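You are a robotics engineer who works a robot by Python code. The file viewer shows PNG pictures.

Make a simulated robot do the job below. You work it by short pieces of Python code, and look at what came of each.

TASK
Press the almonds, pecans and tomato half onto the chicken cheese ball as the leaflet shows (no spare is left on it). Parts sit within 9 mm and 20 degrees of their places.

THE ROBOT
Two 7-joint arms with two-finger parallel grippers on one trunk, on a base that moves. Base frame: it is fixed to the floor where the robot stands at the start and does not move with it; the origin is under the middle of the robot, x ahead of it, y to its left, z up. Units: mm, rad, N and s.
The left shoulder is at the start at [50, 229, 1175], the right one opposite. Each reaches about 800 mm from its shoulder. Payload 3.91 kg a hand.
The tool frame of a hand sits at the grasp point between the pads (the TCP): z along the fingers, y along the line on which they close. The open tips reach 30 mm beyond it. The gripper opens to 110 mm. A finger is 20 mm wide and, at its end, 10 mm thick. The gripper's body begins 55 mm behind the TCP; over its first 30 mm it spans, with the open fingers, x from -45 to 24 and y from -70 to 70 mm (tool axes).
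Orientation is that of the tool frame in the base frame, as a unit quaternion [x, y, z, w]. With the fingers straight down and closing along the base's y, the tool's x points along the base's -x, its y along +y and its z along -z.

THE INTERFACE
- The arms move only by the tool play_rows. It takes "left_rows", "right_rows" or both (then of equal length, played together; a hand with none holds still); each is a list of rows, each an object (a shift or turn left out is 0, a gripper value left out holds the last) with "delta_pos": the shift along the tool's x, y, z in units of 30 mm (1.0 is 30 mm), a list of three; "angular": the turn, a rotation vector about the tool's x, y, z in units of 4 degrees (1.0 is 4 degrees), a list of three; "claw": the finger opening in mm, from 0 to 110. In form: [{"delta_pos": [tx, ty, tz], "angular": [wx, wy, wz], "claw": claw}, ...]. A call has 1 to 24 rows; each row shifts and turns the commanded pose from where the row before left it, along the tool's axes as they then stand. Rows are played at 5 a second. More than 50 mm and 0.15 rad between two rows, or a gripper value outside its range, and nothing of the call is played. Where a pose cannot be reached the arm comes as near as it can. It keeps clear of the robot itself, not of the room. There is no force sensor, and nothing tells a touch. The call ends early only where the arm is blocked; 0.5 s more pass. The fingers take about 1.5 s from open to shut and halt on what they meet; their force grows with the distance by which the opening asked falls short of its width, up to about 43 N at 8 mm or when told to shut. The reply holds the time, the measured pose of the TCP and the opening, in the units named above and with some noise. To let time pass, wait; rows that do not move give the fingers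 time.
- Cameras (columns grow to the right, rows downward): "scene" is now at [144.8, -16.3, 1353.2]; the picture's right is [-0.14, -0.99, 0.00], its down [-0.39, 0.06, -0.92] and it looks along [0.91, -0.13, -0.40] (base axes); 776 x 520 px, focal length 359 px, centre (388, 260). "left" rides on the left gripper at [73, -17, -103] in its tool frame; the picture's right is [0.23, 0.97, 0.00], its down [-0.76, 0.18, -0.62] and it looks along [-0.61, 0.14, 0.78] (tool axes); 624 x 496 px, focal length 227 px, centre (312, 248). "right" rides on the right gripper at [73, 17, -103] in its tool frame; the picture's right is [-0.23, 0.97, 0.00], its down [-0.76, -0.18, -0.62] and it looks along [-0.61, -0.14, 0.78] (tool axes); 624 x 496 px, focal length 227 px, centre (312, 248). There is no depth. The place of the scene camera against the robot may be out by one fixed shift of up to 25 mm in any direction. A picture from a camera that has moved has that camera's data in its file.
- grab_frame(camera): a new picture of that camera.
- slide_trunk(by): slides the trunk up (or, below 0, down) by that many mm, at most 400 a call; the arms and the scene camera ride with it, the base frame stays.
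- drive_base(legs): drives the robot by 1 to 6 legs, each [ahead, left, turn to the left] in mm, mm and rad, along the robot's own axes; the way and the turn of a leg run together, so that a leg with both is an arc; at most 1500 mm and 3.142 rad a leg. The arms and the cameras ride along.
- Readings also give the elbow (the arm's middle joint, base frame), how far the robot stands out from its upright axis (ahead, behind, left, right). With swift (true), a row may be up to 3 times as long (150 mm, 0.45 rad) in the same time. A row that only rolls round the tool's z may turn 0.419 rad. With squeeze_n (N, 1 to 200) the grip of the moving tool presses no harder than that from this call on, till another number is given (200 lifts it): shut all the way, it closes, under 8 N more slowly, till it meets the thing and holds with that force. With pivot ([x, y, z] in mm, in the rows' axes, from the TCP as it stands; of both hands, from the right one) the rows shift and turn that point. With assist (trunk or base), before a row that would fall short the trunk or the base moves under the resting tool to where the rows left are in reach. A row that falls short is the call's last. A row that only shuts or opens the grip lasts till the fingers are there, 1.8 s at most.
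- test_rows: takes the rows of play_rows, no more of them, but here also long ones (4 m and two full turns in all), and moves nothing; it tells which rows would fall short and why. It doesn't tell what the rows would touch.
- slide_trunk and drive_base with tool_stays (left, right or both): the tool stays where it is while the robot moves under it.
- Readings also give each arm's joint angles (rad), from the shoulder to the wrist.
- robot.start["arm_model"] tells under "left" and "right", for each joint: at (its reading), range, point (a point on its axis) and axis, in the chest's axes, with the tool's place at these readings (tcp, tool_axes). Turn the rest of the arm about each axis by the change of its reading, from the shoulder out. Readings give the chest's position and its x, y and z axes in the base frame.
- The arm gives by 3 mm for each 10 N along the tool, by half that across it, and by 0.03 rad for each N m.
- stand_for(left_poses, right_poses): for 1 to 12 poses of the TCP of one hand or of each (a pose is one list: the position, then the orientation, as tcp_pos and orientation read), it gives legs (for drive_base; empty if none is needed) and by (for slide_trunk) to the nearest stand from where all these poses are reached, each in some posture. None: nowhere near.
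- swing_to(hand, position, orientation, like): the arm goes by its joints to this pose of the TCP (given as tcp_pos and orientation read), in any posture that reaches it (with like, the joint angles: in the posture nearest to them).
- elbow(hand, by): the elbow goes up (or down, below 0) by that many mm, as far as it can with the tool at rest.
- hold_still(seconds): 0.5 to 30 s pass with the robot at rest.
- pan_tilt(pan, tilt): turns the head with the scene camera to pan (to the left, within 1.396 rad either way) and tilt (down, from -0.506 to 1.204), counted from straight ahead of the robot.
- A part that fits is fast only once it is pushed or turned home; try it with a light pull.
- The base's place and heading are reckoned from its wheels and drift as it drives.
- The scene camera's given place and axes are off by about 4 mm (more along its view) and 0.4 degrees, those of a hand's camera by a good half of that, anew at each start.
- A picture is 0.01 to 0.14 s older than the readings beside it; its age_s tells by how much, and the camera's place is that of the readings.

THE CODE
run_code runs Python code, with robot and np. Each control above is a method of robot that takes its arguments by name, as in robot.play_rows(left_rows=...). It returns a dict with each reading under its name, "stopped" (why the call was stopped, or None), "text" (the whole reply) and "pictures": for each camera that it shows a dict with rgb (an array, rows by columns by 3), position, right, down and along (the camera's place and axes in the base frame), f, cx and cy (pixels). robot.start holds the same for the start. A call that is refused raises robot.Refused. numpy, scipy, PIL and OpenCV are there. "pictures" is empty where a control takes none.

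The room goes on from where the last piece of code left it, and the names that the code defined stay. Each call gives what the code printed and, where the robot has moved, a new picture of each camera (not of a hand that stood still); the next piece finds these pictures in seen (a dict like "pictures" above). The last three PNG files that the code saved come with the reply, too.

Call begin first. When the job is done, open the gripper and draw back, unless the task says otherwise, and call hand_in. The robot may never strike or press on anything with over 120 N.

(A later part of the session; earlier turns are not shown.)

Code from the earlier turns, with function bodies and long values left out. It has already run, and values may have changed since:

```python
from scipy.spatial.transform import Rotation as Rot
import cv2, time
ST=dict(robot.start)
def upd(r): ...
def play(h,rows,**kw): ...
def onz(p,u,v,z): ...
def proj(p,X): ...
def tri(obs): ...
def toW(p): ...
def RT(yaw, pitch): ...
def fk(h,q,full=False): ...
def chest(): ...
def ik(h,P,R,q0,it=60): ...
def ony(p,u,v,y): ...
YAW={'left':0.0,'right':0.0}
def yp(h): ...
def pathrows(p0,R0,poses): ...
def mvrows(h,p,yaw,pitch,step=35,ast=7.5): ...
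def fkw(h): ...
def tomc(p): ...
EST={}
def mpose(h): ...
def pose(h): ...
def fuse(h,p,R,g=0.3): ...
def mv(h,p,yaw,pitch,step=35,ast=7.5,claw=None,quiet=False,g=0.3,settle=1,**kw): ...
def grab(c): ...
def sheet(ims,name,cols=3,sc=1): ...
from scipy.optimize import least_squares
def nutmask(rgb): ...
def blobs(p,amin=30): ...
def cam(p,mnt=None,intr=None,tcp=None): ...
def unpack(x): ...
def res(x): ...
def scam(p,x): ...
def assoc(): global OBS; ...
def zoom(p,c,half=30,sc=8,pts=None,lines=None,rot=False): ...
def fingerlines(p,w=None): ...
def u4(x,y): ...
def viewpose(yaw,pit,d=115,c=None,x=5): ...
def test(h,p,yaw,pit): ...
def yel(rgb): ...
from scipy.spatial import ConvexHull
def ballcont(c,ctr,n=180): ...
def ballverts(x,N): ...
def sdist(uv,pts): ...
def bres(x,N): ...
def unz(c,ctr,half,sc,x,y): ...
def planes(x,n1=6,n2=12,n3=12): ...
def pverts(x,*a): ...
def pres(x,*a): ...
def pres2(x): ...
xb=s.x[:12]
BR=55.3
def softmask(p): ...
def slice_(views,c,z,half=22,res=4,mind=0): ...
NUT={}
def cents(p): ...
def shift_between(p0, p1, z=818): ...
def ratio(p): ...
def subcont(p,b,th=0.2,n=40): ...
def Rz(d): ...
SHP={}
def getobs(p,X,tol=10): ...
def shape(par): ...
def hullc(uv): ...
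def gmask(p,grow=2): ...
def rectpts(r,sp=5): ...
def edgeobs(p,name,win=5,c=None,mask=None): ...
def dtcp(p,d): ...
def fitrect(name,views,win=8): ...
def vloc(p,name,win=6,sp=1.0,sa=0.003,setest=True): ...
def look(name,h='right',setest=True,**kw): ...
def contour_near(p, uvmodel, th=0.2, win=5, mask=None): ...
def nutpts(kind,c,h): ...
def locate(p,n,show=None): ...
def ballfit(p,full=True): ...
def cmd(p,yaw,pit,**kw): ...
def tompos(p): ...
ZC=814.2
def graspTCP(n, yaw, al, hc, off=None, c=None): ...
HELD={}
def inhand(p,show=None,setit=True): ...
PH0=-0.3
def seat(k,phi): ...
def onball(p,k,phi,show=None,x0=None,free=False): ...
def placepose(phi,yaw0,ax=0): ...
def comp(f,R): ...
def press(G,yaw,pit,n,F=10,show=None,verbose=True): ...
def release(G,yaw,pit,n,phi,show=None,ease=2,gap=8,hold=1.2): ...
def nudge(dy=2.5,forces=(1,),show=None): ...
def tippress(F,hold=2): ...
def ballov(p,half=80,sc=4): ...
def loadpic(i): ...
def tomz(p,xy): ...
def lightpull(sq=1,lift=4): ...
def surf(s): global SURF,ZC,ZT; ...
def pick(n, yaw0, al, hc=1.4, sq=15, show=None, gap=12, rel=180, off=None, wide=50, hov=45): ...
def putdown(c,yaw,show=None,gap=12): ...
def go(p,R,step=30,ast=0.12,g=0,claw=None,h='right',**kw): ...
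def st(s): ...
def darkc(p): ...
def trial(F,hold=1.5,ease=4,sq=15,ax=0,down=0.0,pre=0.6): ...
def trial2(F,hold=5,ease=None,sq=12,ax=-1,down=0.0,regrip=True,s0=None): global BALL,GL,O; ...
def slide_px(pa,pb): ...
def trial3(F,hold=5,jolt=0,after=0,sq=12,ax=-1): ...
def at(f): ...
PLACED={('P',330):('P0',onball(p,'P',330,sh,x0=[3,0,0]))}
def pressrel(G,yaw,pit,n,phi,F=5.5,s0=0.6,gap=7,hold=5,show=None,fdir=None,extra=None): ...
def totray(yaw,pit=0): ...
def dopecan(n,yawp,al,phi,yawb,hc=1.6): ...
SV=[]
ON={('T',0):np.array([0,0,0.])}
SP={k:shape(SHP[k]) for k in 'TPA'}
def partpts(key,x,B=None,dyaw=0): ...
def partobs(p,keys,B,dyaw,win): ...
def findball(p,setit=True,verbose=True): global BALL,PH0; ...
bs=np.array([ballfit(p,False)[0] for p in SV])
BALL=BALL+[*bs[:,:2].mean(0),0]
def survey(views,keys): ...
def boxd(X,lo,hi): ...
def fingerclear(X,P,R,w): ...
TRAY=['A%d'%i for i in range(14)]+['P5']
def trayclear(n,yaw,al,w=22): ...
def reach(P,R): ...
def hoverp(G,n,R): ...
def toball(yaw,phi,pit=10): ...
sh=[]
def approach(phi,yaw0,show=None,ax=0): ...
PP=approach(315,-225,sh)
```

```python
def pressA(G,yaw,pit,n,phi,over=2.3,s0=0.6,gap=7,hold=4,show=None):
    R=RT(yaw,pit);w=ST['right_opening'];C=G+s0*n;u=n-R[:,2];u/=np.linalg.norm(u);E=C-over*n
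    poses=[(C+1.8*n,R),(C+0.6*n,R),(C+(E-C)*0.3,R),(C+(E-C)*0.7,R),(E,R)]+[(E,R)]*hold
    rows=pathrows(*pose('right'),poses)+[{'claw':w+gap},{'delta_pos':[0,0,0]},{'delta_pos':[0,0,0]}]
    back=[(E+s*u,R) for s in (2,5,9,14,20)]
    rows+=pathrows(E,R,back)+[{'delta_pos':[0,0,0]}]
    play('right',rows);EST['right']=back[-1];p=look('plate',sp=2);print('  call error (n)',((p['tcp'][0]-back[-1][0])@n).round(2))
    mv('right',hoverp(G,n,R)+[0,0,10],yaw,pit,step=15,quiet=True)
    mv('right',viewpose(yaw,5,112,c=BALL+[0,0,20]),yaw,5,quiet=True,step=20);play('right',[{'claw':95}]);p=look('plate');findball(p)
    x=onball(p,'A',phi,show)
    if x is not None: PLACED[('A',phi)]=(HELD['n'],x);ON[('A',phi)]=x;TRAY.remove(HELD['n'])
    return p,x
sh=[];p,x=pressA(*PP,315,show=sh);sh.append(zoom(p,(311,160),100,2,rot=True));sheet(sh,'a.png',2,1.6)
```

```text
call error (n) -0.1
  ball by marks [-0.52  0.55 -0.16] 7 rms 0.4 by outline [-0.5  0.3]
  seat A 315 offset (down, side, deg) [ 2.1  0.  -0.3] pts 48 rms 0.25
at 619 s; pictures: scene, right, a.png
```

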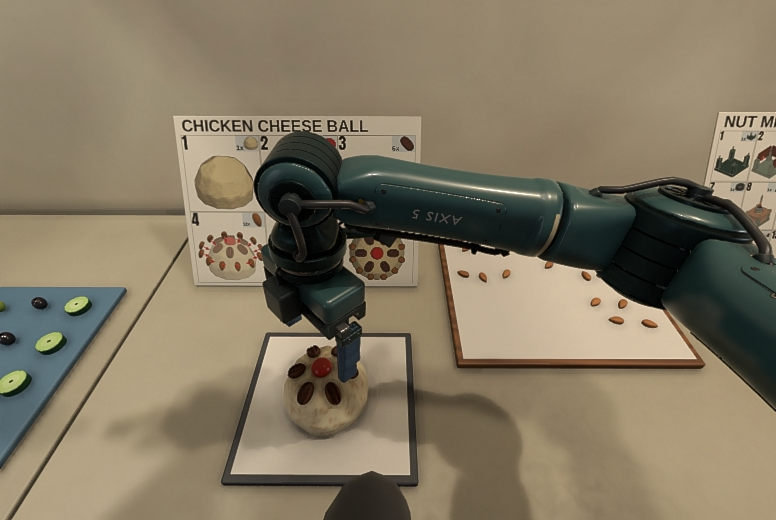

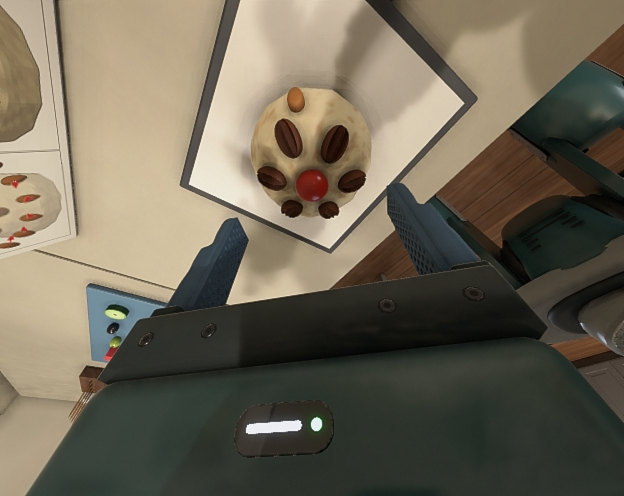

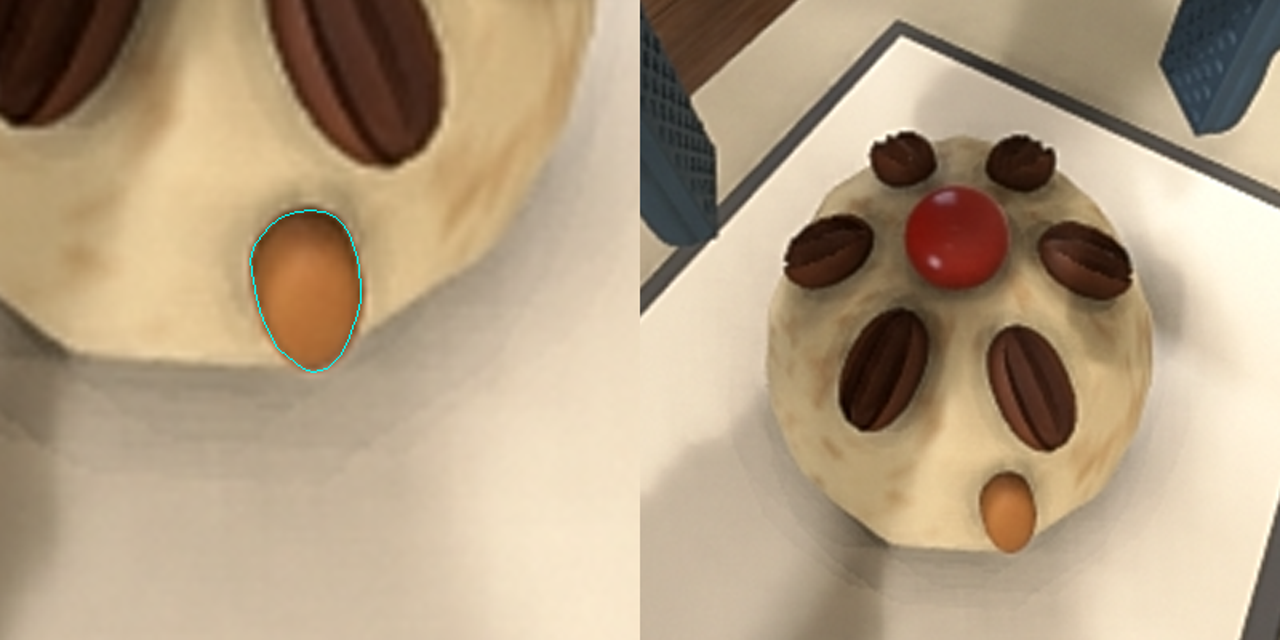

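```python
BALL=BALL-0.5*np.array([np.cos(np.radians(135)),np.sin(np.radians(135)),0])
_fb=findball
def findball(p,setit=True,verbose=True):
    global BALL,PH0
    x=_fb(p,False,verbose);f=-p['tcp'][1][:,0].copy();f[2]=0;f/=np.linalg.norm(f)
    if setit: BALL=BALL+[x[0],x[1],0]-0.5*f;PH0+=x[2];print('  ball now',BALL[:2].round(1),'turn',round(PH0,1))
    return x
def yawfor(phi):
    y=phi-180; return y-360 if y>80 else y
def doalmond(n,phi,yawp=None,fromball=True):
    sh=[];yawp=((NUT[n]['h']+180+270)%360-270) if yawp is None else yawp
    print(n,'->',phi,'clear',trayclear(n,yawp,50))
    if fromball: totray(yawp)
    mv('right',graspTCP(n,yawp,30,1.3)+[0,0,70],yawp,-30,quiet=True)
    p=pick(n,yawp,50,show=sh,hc=1.3,sq=12,gap=10,off=0.3,hov=35)
    if not 10.5<ST['right_opening']<13: raise RuntimeError('grip width')
    yb=yawfor(phi);toball(yb,phi);PP=approach(phi,yb,sh);p,x=pressA(*PP,phi,show=sh)
    if x is None: sheet(sh,'a.png',5);raise RuntimeError('almond not on its seat')
    return sh
sh=doalmond('A1',135);sheet(sh,'a.png',5)
sh+=doalmond('A12',195);sheet(sh,'a.png',5)
```

```text
A1 -> 135 clear (np.float64(9.3), 'A2')
  A1 at [ 758.4 -109.5   62. ] changed [0.2 0.6] 2.8 pts 48 rms 0.17 | hand corr [-0.2  0.1 -0.1] 54
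  A1 at [ 758.5 -109.5   62.3] changed [0.1 0. ] 0.4 pts 48 rms 0.17 | hand corr [-0.2  1.5  0.3] 47
  at grasp err [-0.04 -0.1  -0.55] tries 4 q [ 0.9   0.64 -1.09  1.15 -1.33  0.78 -1.04]
  gripped: open 11.5 corner height 0.84
  in hand: shift [-0.7  0.4  0.1] turn [ 0.1 -4.5 -1.5] pts 23 open 11.5
  in hand: shift [-0.2 -0.4 -0. ] turn [ 0.5 -1.3  2.8] pts 20 open 11.5
  elbow [ 502. -133. 1155.]
  ball outline [ 0.2 -0.7] 29
  4 mm off, err [ 0.2 -0.1  0.1] 141 q [ 1.39 -0.3  -1.8   1.48 -1.88  1.65 -0.52]
  in hand: shift [0.2 0.2 0. ] turn [ 0.5 -5.   0. ] pts 23 open 11.5
  call error (n) -0.05
  ball by marks [ 0.37 -0.6   0.23] 7 rms 0.42 by outline [-0.4  0.6]
  ball now [519.7 117.9] turn -0.2
  NOT SEEN at A 135
Traceback (most recent call last):
  File "code76", line 21, in <module>
    sh=doalmond('A1',135);sheet(sh,'a.png',5)
  File "code76", line 19, in doalmond
    if x is None: sheet(sh,'a.png',5);raise RuntimeError('almond not on its seat')
                                      ^^^^^^^^^^^^^^^^^^^^^^^^^^^^^^^^^^^^^^^^^^^^
RuntimeError: almond not on its seat
at 652 s; pictures: scene, right, a.png
```

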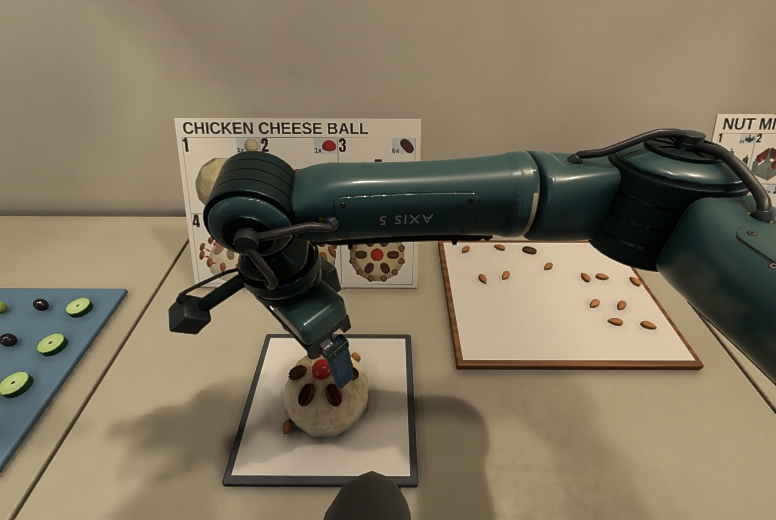

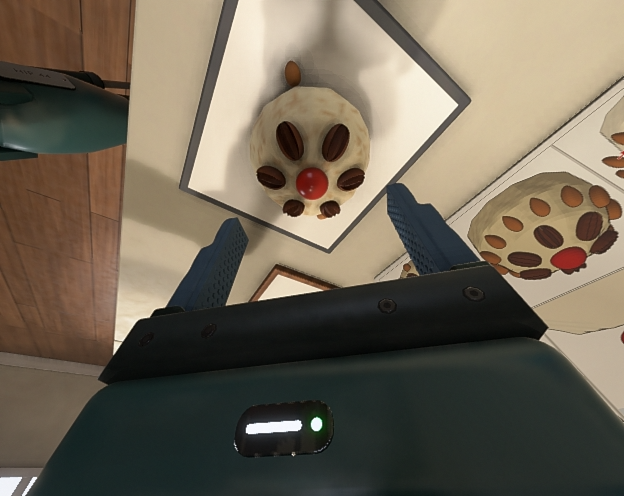

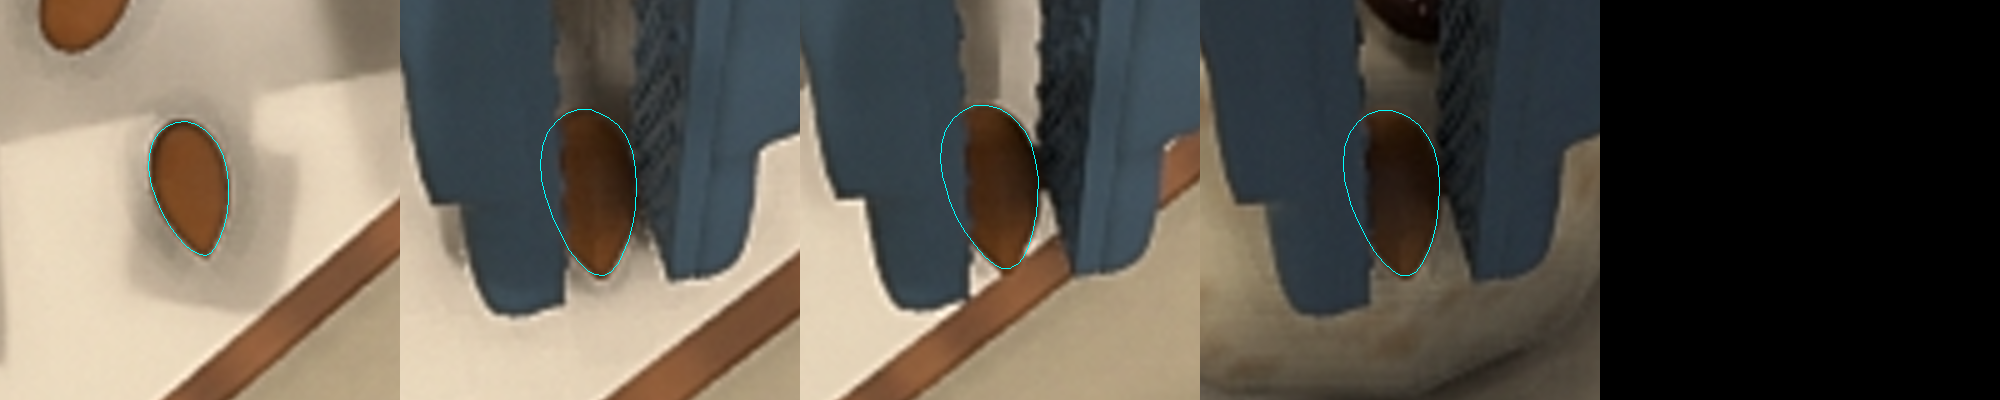

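```python
surf('plate');sh=[]
mv('right',[462,176,930],-45,10,quiet=True,claw=60);p=look('plate')
for b in blobs(p):
    X=onz(cam(p),*b['c'],816)
    if 55<np.linalg.norm(X[:2]-BALL[:2])<100: print(b['A'],X.round(1));Xa=X
NUT['A1']=dict(c=Xa[:2],h=135.);locate(p,'A1',sh);print(np.linalg.norm(NUT['A1']['c']-BALL[:2]))
sh.append(zoom(p,proj(cam(p),Xa),20,10,rot=True));sheet(sh,'a.png',2,1.5)
y=NUT['A1']['h']-180;G=graspTCP('A1',y,-8,0.8,off=14);R=RT(y,8)
Vb=pverts(xb)+(BALL-[xb[0],xb[1],832.5]);Hb=ConvexHull(Vb);w_=np.random.dirichlet([1,1,1],(len(Hb.simplices),60));BP=np.einsum('fki,fij->fkj',w_,Vb[Hb.simplices]).reshape(-1,3)-BALL
def allpts(): return np.r_[BP+BALL,np.concatenate([partpts(k,v) for k,v in ON.items()])]
print([round(fingerclear(allpts(),G+[0,0,dz],R,w),1) for dz,w in((0,22),(0,12),(14,50),(35,50),(50,12))])
```

```text
303.5 [528.5  29.2 816. ]
475.0 [573.2 103.8 816. ]
251.0 [476.9 161.5 816. ]
  A1 at [477.2 161.2 133.2] changed [ 0.3 -0.3] -1.8 pts 48 rms 0.25 | hand corr [ 0.2  0.3 -0.7] 121
60.61440610273305
[np.float64(-1.5), np.float64(-2.4), np.float64(0.6), np.float64(4.4), np.float64(5.2)]
at 653 s; pictures: scene, right, a.png
```

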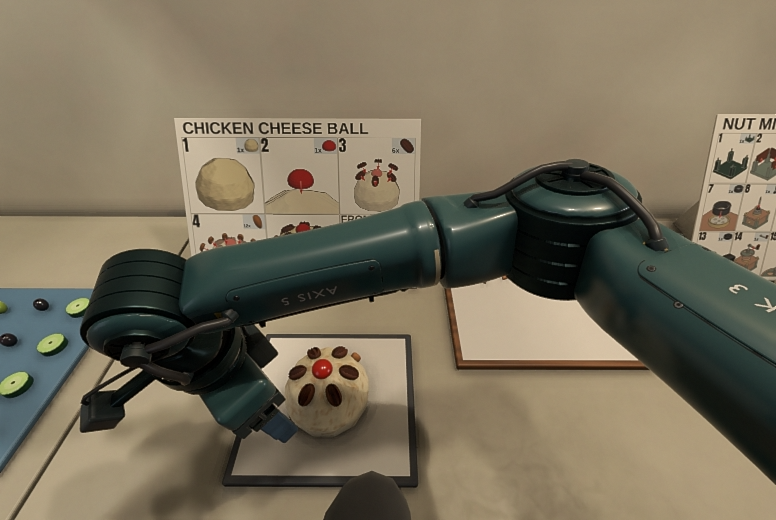

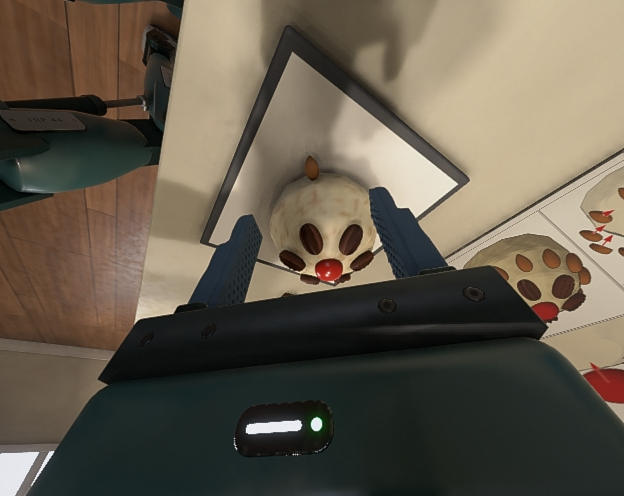

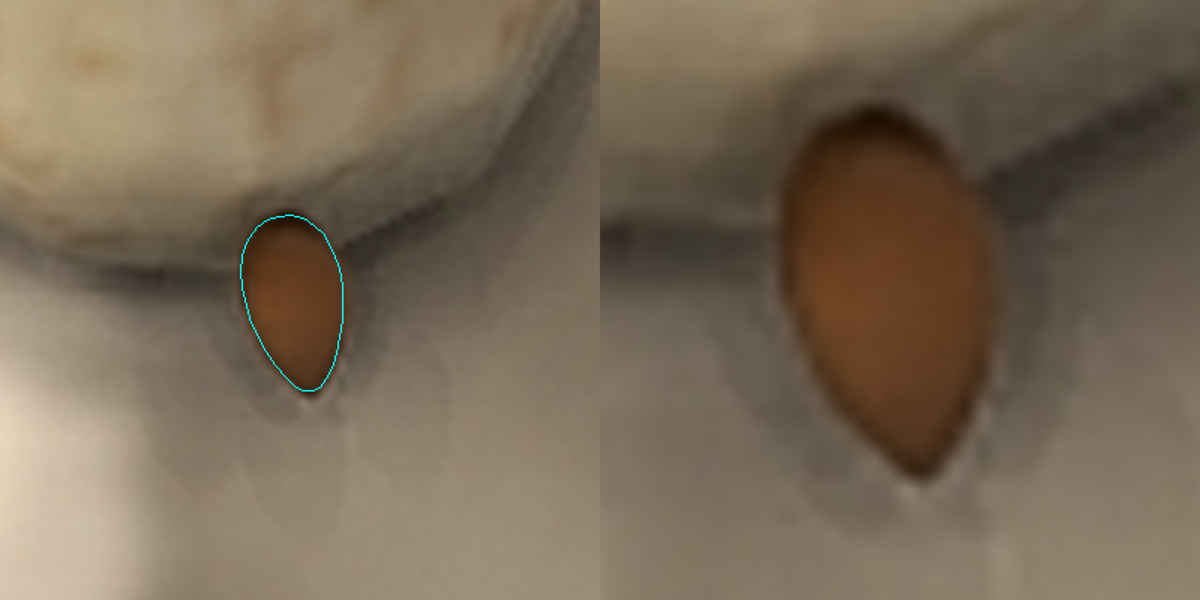

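```python
AV=[p]
for yaw,pit in((-100,10),(5,8)):
    mv('right',[470,168,945],yaw,pit,quiet=True,claw=90);mv('right',np.array([474,165,820.])-RT(yaw,pit)@np.array([5,0,115]),yaw,pit,quiet=True);AV.append(look('plate'))
def freepts(k,x): return (SP[k]-[0,0,4])@Rot.from_euler('ZYX',x[3:],degrees=True).as_matrix().T+x[:3]
cs=[]
for q in AV:
    b=getobs(q,[474,165,820],25);cs.append((cam(q),subcont(q,b,th=0.24),b['c']))
X,e=tri([(c,*u) for c,_,u in cs]);print(X,e)
o=[least_squares(lambda x:np.concatenate([sdist(proj(c,freepts('A',x)),u) for c,u,_ in cs]),[*X,134,pt,rl],loss='soft_l1',f_scale=0.5,x_scale=[1,1,1,5,5,5]) for pt in (20,50) for rl in (0,180)]
for s in o: print(round(s.cost,1),s.x.round(1))
xa=min(o,key=lambda s:s.cost).x;ims=[]
for q,(c,u,uc) in zip(AV,cs):
    uv=proj(c,freepts('A',xa));H=ConvexHull(uv);ims.append(zoom(q,uc,30,9,lines=[uv[np.r_[H.vertices,H.vertices[0]]]],rot=True))
sheet(ims,'a.png',3)
```

```text
[474.115 165.304 824.246] [0.1, 0.2, 0.2]
3.2 [472.9 166.9 824.4 138.   60.8  10. ]
4.4 [474.8 164.5 822.8 137.7  59.5 186.6]
3.2 [472.9 166.9 824.4 138.   60.8  10. ]
4.4 [474.8 164.5 822.8 137.7  59.5 186.6]
at 661 s; pictures: scene, right, a.png
```

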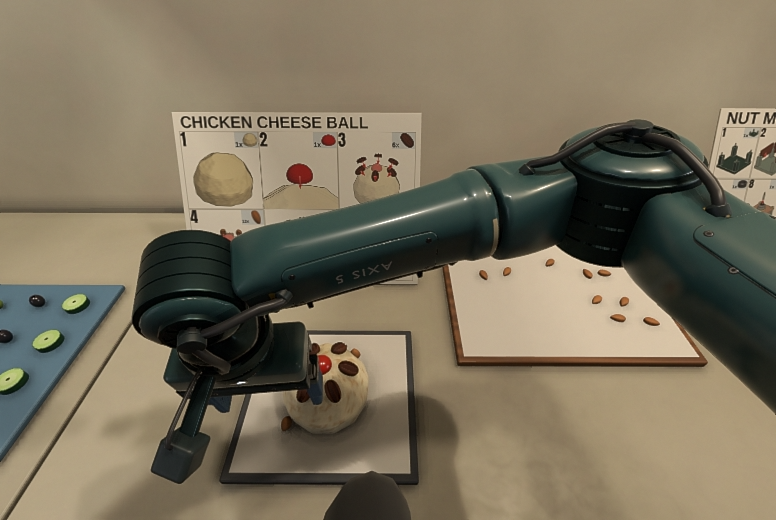

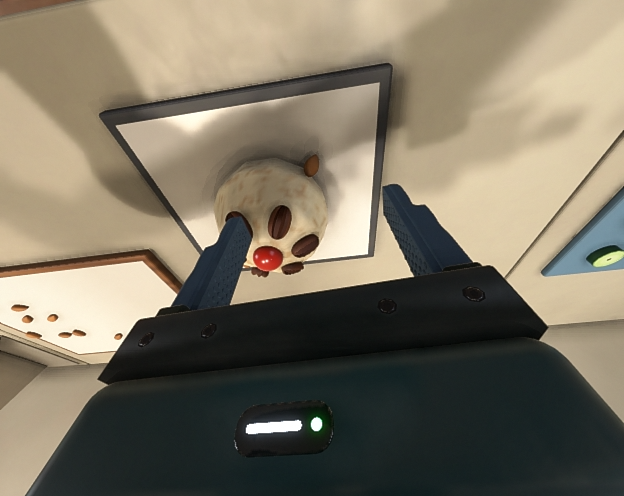

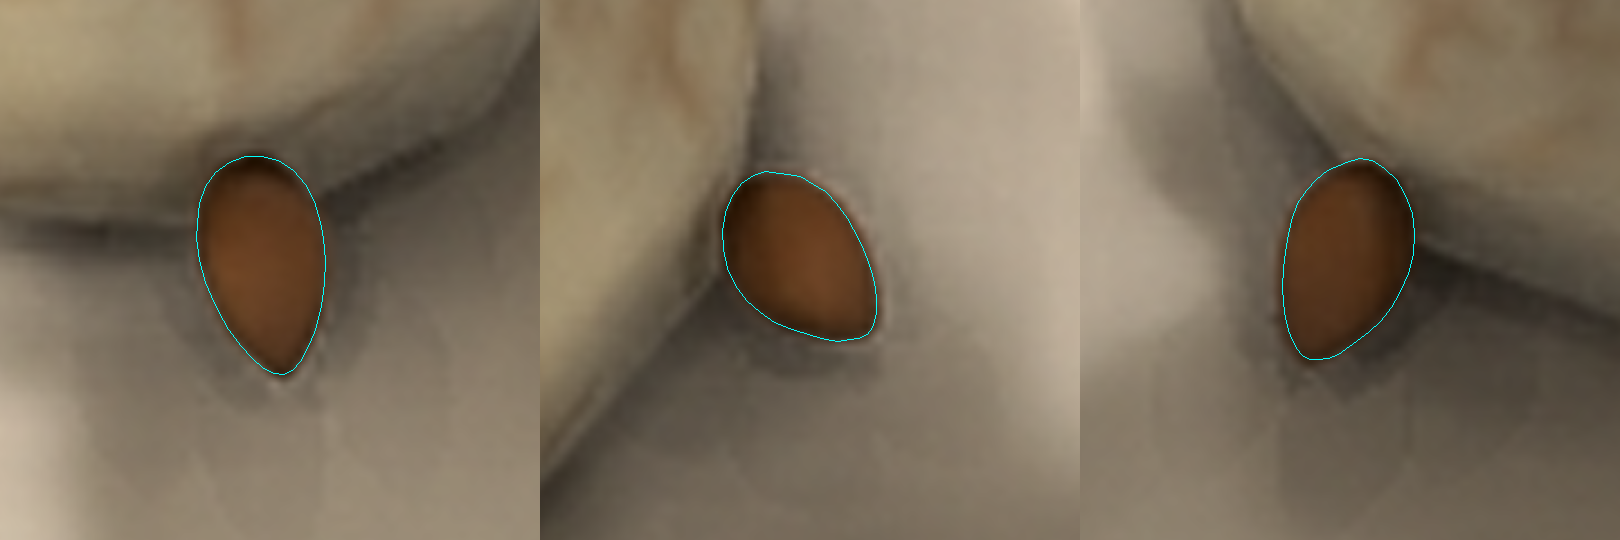

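```python
Rn=Rot.from_euler('ZY',[137,60.8],degrees=True).as_matrix();On=xa[:3]-4*Rn[:,2];y=-43;pit=10.8;R=RT(y,pit);t=np.array([-9.3,0,32.2]);G=On-R@t;z=R[:,2]
print([round(fingerclear(allpts(),G-dz*z,R,w),1) for dz,w in((0,24),(0,12),(14,24),(35,24),(60,24))])
mv('right',G-70*z,y,pit,quiet=True,claw=26);play('right',[{'claw':26}]);look('plate')
mv('right',G-25*z,y,pit,quiet=True,step=15,g=0);look('plate');cmd(G-6*z,y,pit,step=7);look('plate');cmd(G,y,pit,step=3);p=look('plate');print((p['tcp'][0]-G).round(2));sh=[zoom(p,(311,214),40,5,rot=True)]
play('right',[{'claw':0}],squeeze_n=8);upd(robot.hold_still(seconds=0.5));print(ST['right_opening'])
HELD.clear();HELD.update(n='A1',t=t,R=R.T@Rn,al=50,yaw=y,rel=180.);p=look('plate');inhand(p,sh)
o_=np.array([np.cos(np.radians(137)),np.sin(np.radians(137)),0]);cmd(G+4*o_-4*z,y,pit,step=3);mv('right',G+6*o_-70*z,y,pit,quiet=True,step=15);p=look('plate');inhand(p,sh);sheet(sh,'a.png',3,1.4)
```

```text
[np.float64(8.8), np.float64(7.5), np.float64(9.6), np.float64(19.5), np.float64(31.3)]
[-0.5   0.7   0.24]
12.2
  in hand: shift [-0.1 -0.1  0.1] turn [ 0.4 -6.  -0.7] pts 29 open 12.2
  in hand: shift [-0.1 -0.1 -0. ] turn [ 0.9 -3.4  1.2] pts 30 open 12.2
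at 671 s; pictures: scene, right, a.png
```

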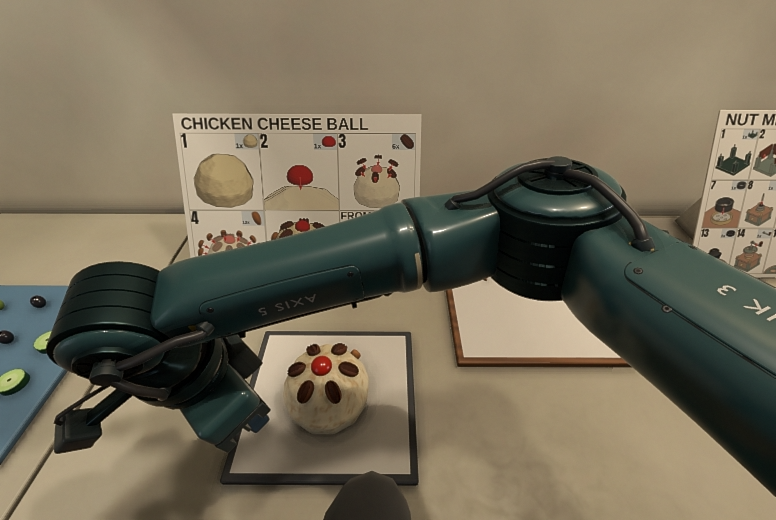

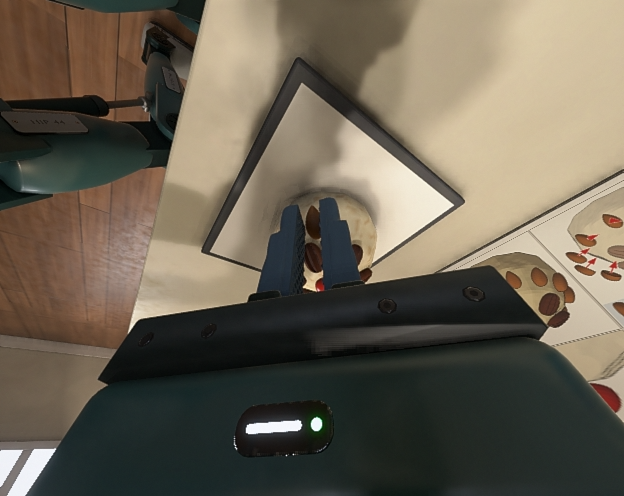

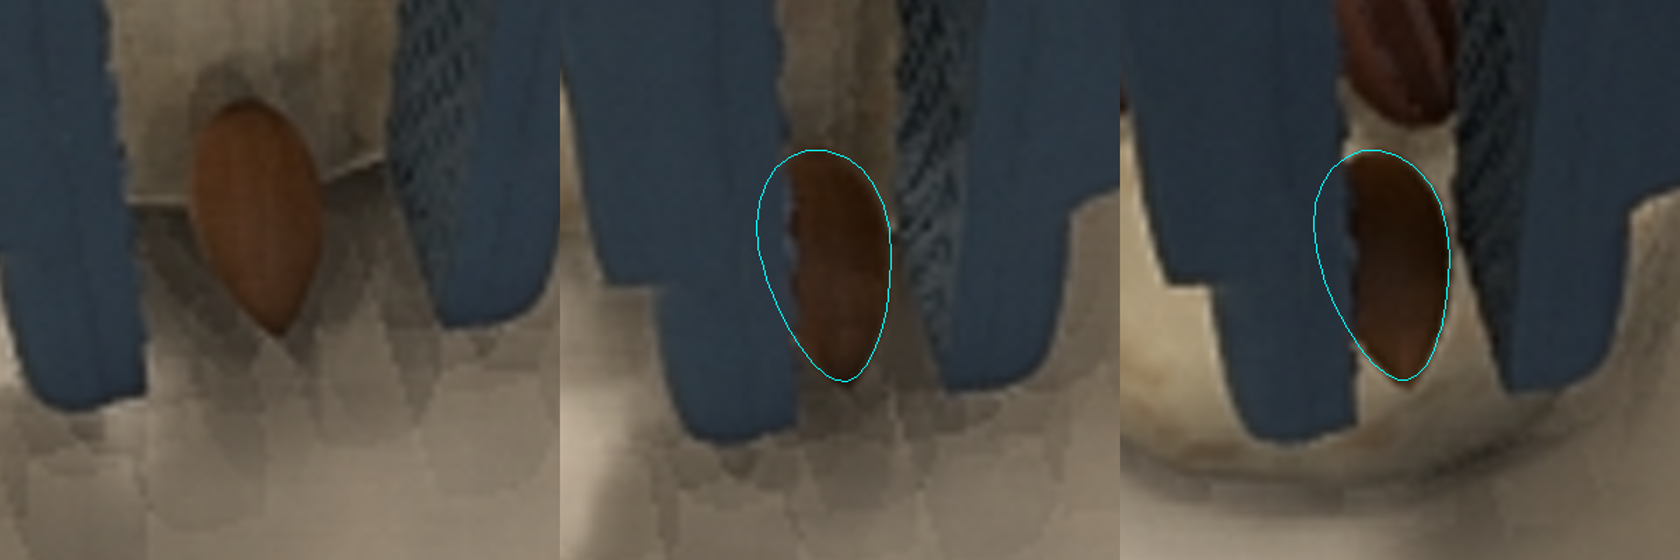

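```python
surf('tray');sh=[];totray(-150);mv('right',[640,-220,910],-150,-35,quiet=True)
putdown([660,-215],-150,sh)
R=RT(-150,-50);G0=np.array([640,-262,ZC])-R@np.array([-10,0,30.])
mv('right',G0+[0,0,25],-150,-50,quiet=True,claw=13);play('right',[{'claw':13}]);look('tray');cmd(G0+[0,0,4],-150,-50,step=7);look('tray')
for z_ in (2,1,0,-1,-2,-2.8):
    cmd(G0+[0,0,z_],-150,-50);p=look('tray',setest=False,sp=3);print(z_,((p['tcp'][0]+p['tcp'][1]@np.array([-10,0,30.]))-[640,-262,ZC]).round(2),p['n'])
cmd(G0+[0,0,30],-150,-50,step=8);sheet(sh,'a.png',1)
```

```text
set down err [-0.1 -0.7  1.6]
  A1 at [ 659.7 -214.1   30.5] changed [-0.3  0.9] 0.5 pts 48 rms 0.14 | hand corr [-0.2  1.5 -1.3] 96
2 [0.19 0.09 2.07] 60
1 [0.14 0.08 1.06] 60
0 [0.2  0.45 0.62] 60
-1 [-0.04  0.37 -0.48] 59
-2 [-0.64  1.07 -0.18] 59
-2.8 [ 0.07  1.51 -0.29] 59
at 691 s; pictures: scene, right, a.png
```

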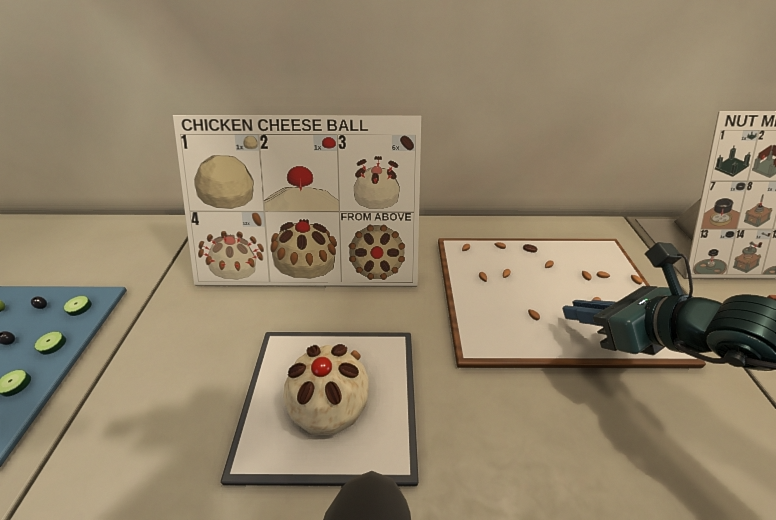

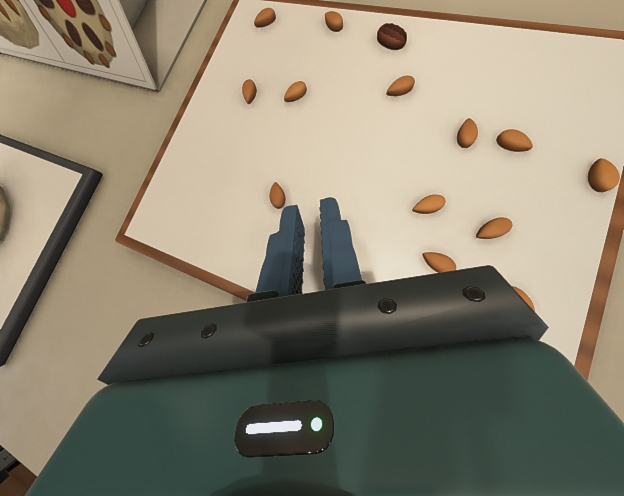

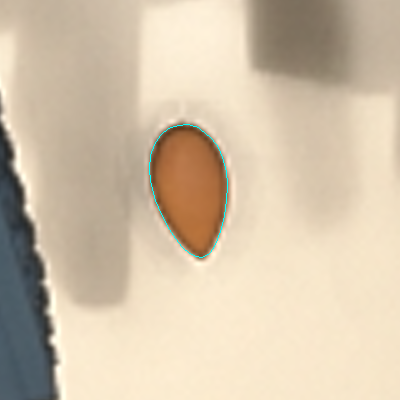

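```python
sh=[];p=pick('A1',-150,50,show=sh,hc=1.7,sq=12,gap=10,off=0.3,hov=35)
toball(-45,135);PP=approach(135,-45,sh);G,yaw,pit,n=PP;R=RT(yaw,pit);O,Rs=seat('A',135)
def gpatch(pa,pb):
    # how far the ball moved on the plate, from its outline
    return (ballfit(pb,False)[0]-ballfit(pa,False)[0])[:2]
pa=look('plate')
for s_ in (-1.0,-1.7,-3.2):
    C=G+0.6*n;poses=[(C+1.8*n,R),(C+0.6*n,R),(C+0.5*(s_-0.6)*n,R),(G+s_*n,R),(G+s_*n,R),(G+s_*n,R)]
    play('right',pathrows(*pose('right'),poses));EST['right']=poses[-1];p=look('plate',setest=False,sp=3)
    print('cmd',s_,'true (down,side,n)',(Rs.T@(p['tcp'][0]-G)).round(2),'ball moved',gpatch(pa,p).round(2),ballfit(p,False)[1]);inhand(p,sh,setit=False)
    cmd(G+4*n,yaw,pit,step=3);p=look('plate');print('   back',(Rs.T@(p['tcp'][0]-G)).round(2),'ball moved',gpatch(pa,p).round(2))
sheet(sh,'a.png',4)
```

```text
A1 at [ 660.  -214.1   30.4] changed [ 0.4 -0.1] -0.0 pts 48 rms 0.14 | hand corr [-0.6  0.5 -0.1] 96
  A1 at [ 659.9 -213.9   30.4] changed [-0.2  0.3] -0.0 pts 48 rms 0.19 | hand corr [-0.2 -0.3 -0.6] 87
  at grasp err [-0.55 -0.4   0.03] tries 2 q [ 0.81  1.18 -1.35  1.86 -2.44  0.37  0.54]
  gripped: open 11.5 corner height 1.44
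  in hand: shift [0.2 0.2 0. ] turn [ 0.1  0.6 -0.2] pts 26 open 11.5
  in hand: shift [-0.2 -0.1 -0. ] turn [0.6 0.4 0.9] pts 26 open 11.5
  elbow [ 504. -133. 1157.]
  ball outline [ 0.3 -0.8] 33
  4 mm off, err [0.4 0.6 0.7] 142 q [ 1.44 -0.31 -1.81  1.49 -1.84  1.63 -0.51]
  in hand: shift [ 0.1  0.1 -0. ] turn [ 0.6 -3.4 -0.2] pts 26 open 11.5
cmd -1.0 true (down,side,n) [0.17 0.25 0.29] ball moved [0.1 0. ] 24
  in hand: shift [0.2 0.1 0. ] turn [ 0.1 -1.8 -0.3] pts 25 open 11.5
   back [-0.45  0.2   4.22] ball moved [-0.2  0.3]
cmd -1.7 true (down,side,n) [0.97 0.39 0.37] ball moved [ 0.33 -0.07] 23
  in hand: shift [ 0.2  0.1 -0. ] turn [ 0.1 -0.6  0.1] pts 26 open 11.5
   back [1.19 0.36 3.83] ball moved [ 0.63 -0.34]
cmd -3.2 true (down,side,n) [-0.67  0.1  -0.04] ball moved [ 0.16 -0.06] 22
  in hand: shift [0.3 0.1 0. ] turn [ 0.6 -3.7 -0.3] pts 25 open 11.5
   back [-0.98  0.12  3.42] ball moved [ 0.5  -0.41]
at 716 s; pictures: scene, right, a.png
```

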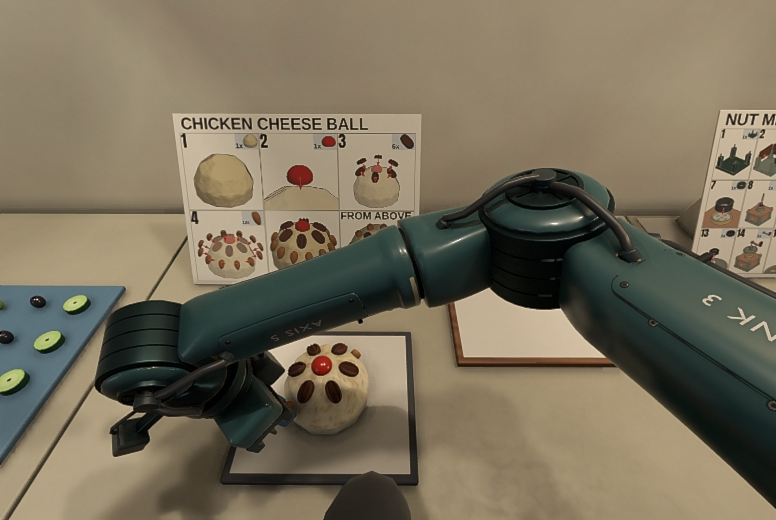

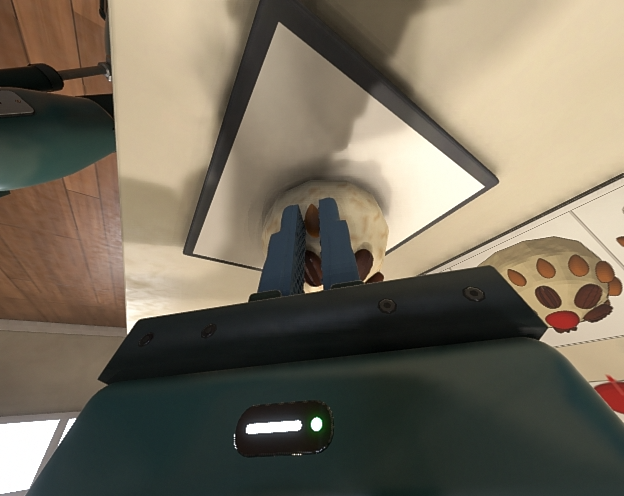

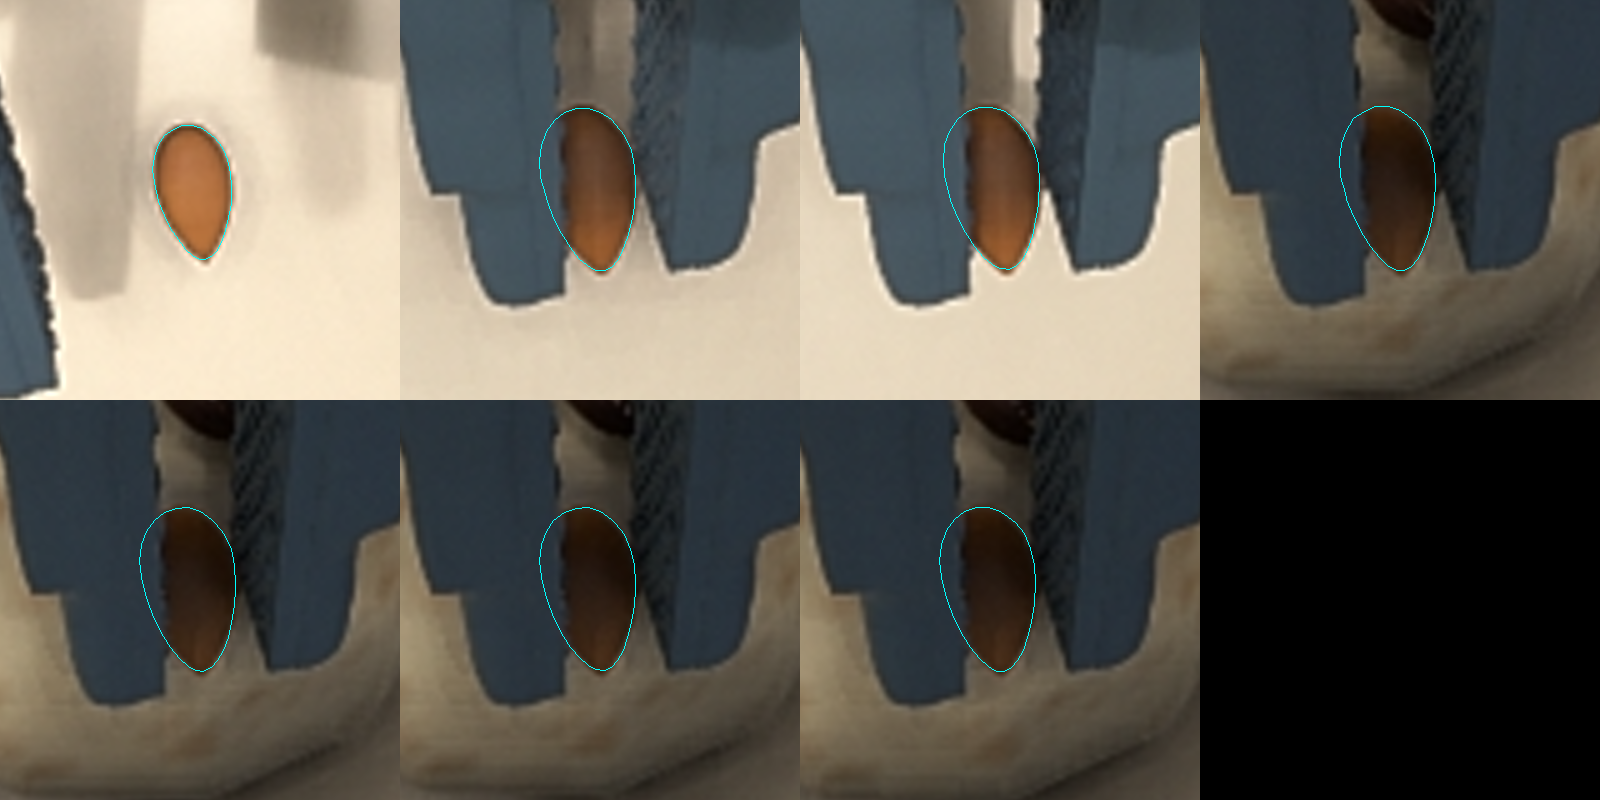

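```python
play('right',[{'claw':0}],squeeze_n=2.5);upd(robot.hold_still(seconds=0.5));pa=look('plate');print(ST['right_opening']);sh=[]
for s_ in (-1.2,-2.4):
    C=G+0.3*n;poses=[(C+1.8*n,R),(C+0.6*n,R),(C+0.5*(s_-0.3)*n,R),(G+s_*n,R),(G+s_*n,R),(G+s_*n,R)]
    play('right',pathrows(*pose('right'),poses));EST['right']=poses[-1];p=look('plate',setest=False,sp=3)
    print('cmd',s_,'true (down,side,n)',(Rs.T@(p['tcp'][0]-G)).round(2),'rot',np.degrees(Rot.from_matrix(R.T@p['tcp'][1]).as_rotvec()).round(2),Rot.from_matrix(R.T@mpose('right')[1]).as_rotvec(degrees=True).round(2),'ball moved',gpatch(pa,p).round(2));inhand(p,sh,setit=False)
    cmd(G+4*n,yaw,pit,step=3);p=look('plate');print('   back',(Rs.T@(p['tcp'][0]-G)).round(2),'rot',np.degrees(Rot.from_matrix(R.T@p['tcp'][1]).as_rotvec()).round(2),ST['right_opening']);inhand(p,sh,setit=False)
sheet(sh,'a.png',4)
```

```text
12.1
cmd -1.2 true (down,side,n) [ 0.73  0.02 -0.02] rot [-0.17  0.02 -0.15] [-0.04  0.27 -0.17] ball moved [0.05 0.02]
  in hand: shift [0.2 0.1 0. ] turn [ 0.3 -2.5  0.3] pts 26 open 12.1
   back [0.13 0.04 3.55] rot [-0.12 -0.01 -0.08] 12.1
  in hand: shift [0.2 0.1 0. ] turn [ 0.5 -5.8 -0. ] pts 27 open 12.1
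cmd -2.4 true (down,side,n) [ 0.45  0.07 -0.08] rot [-0.18  0.02 -0.15] [-0.12  0.34 -0.06] ball moved [-0.46  0.36]
  in hand: shift [0.2 0.1 0. ] turn [ 0.5 -3.4  0.3] pts 26 open 12.0
   back [ 0.1  -0.12  4.51] rot [-0.14 -0.   -0.12] 12.1
  in hand: shift [0.2 0.1 0. ] turn [ 0.6 -5.7 -0.3] pts 27 open 12.1
at 721 s; pictures: scene, a.png
```

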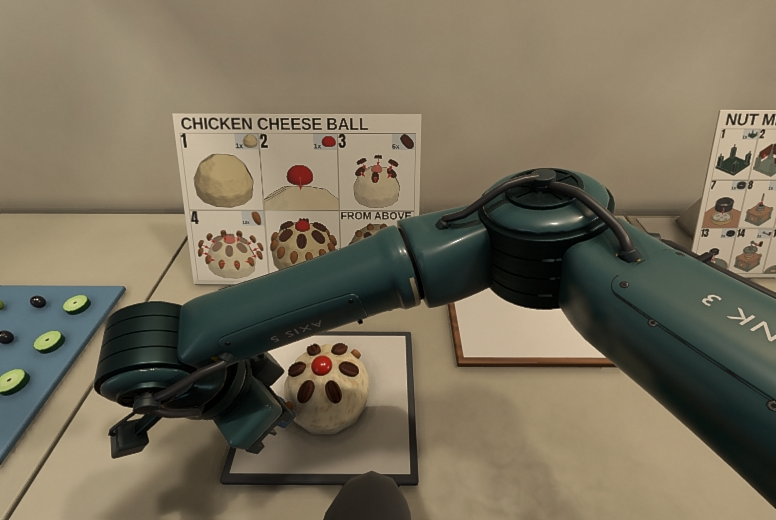

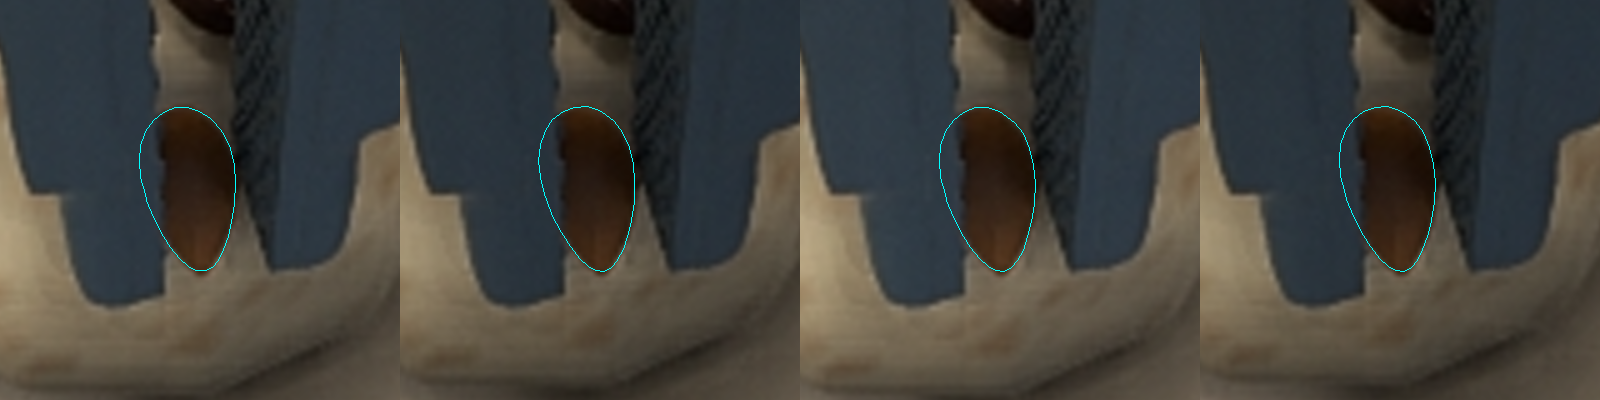

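```python
sh=[];p,x=pressA(*PP,135,over=2.2,s0=0.0,hold=6,show=sh);sh.append(zoom(p,(311,160),100,2,rot=True));sheet(sh,'a.png',2,1.6)
```

```text
call error (n) -0.42
  ball by marks [ 0.47 -0.75  0.08] 7 rms 0.41 by outline [-0.   0.1]
  ball now [519.8 117.5] turn -0.1
  seat A 135 offset (down, side, deg) [ 1.4 -0.2  0.5] pts 48 rms 0.23
at 730 s; pictures: scene, right, a.png
```

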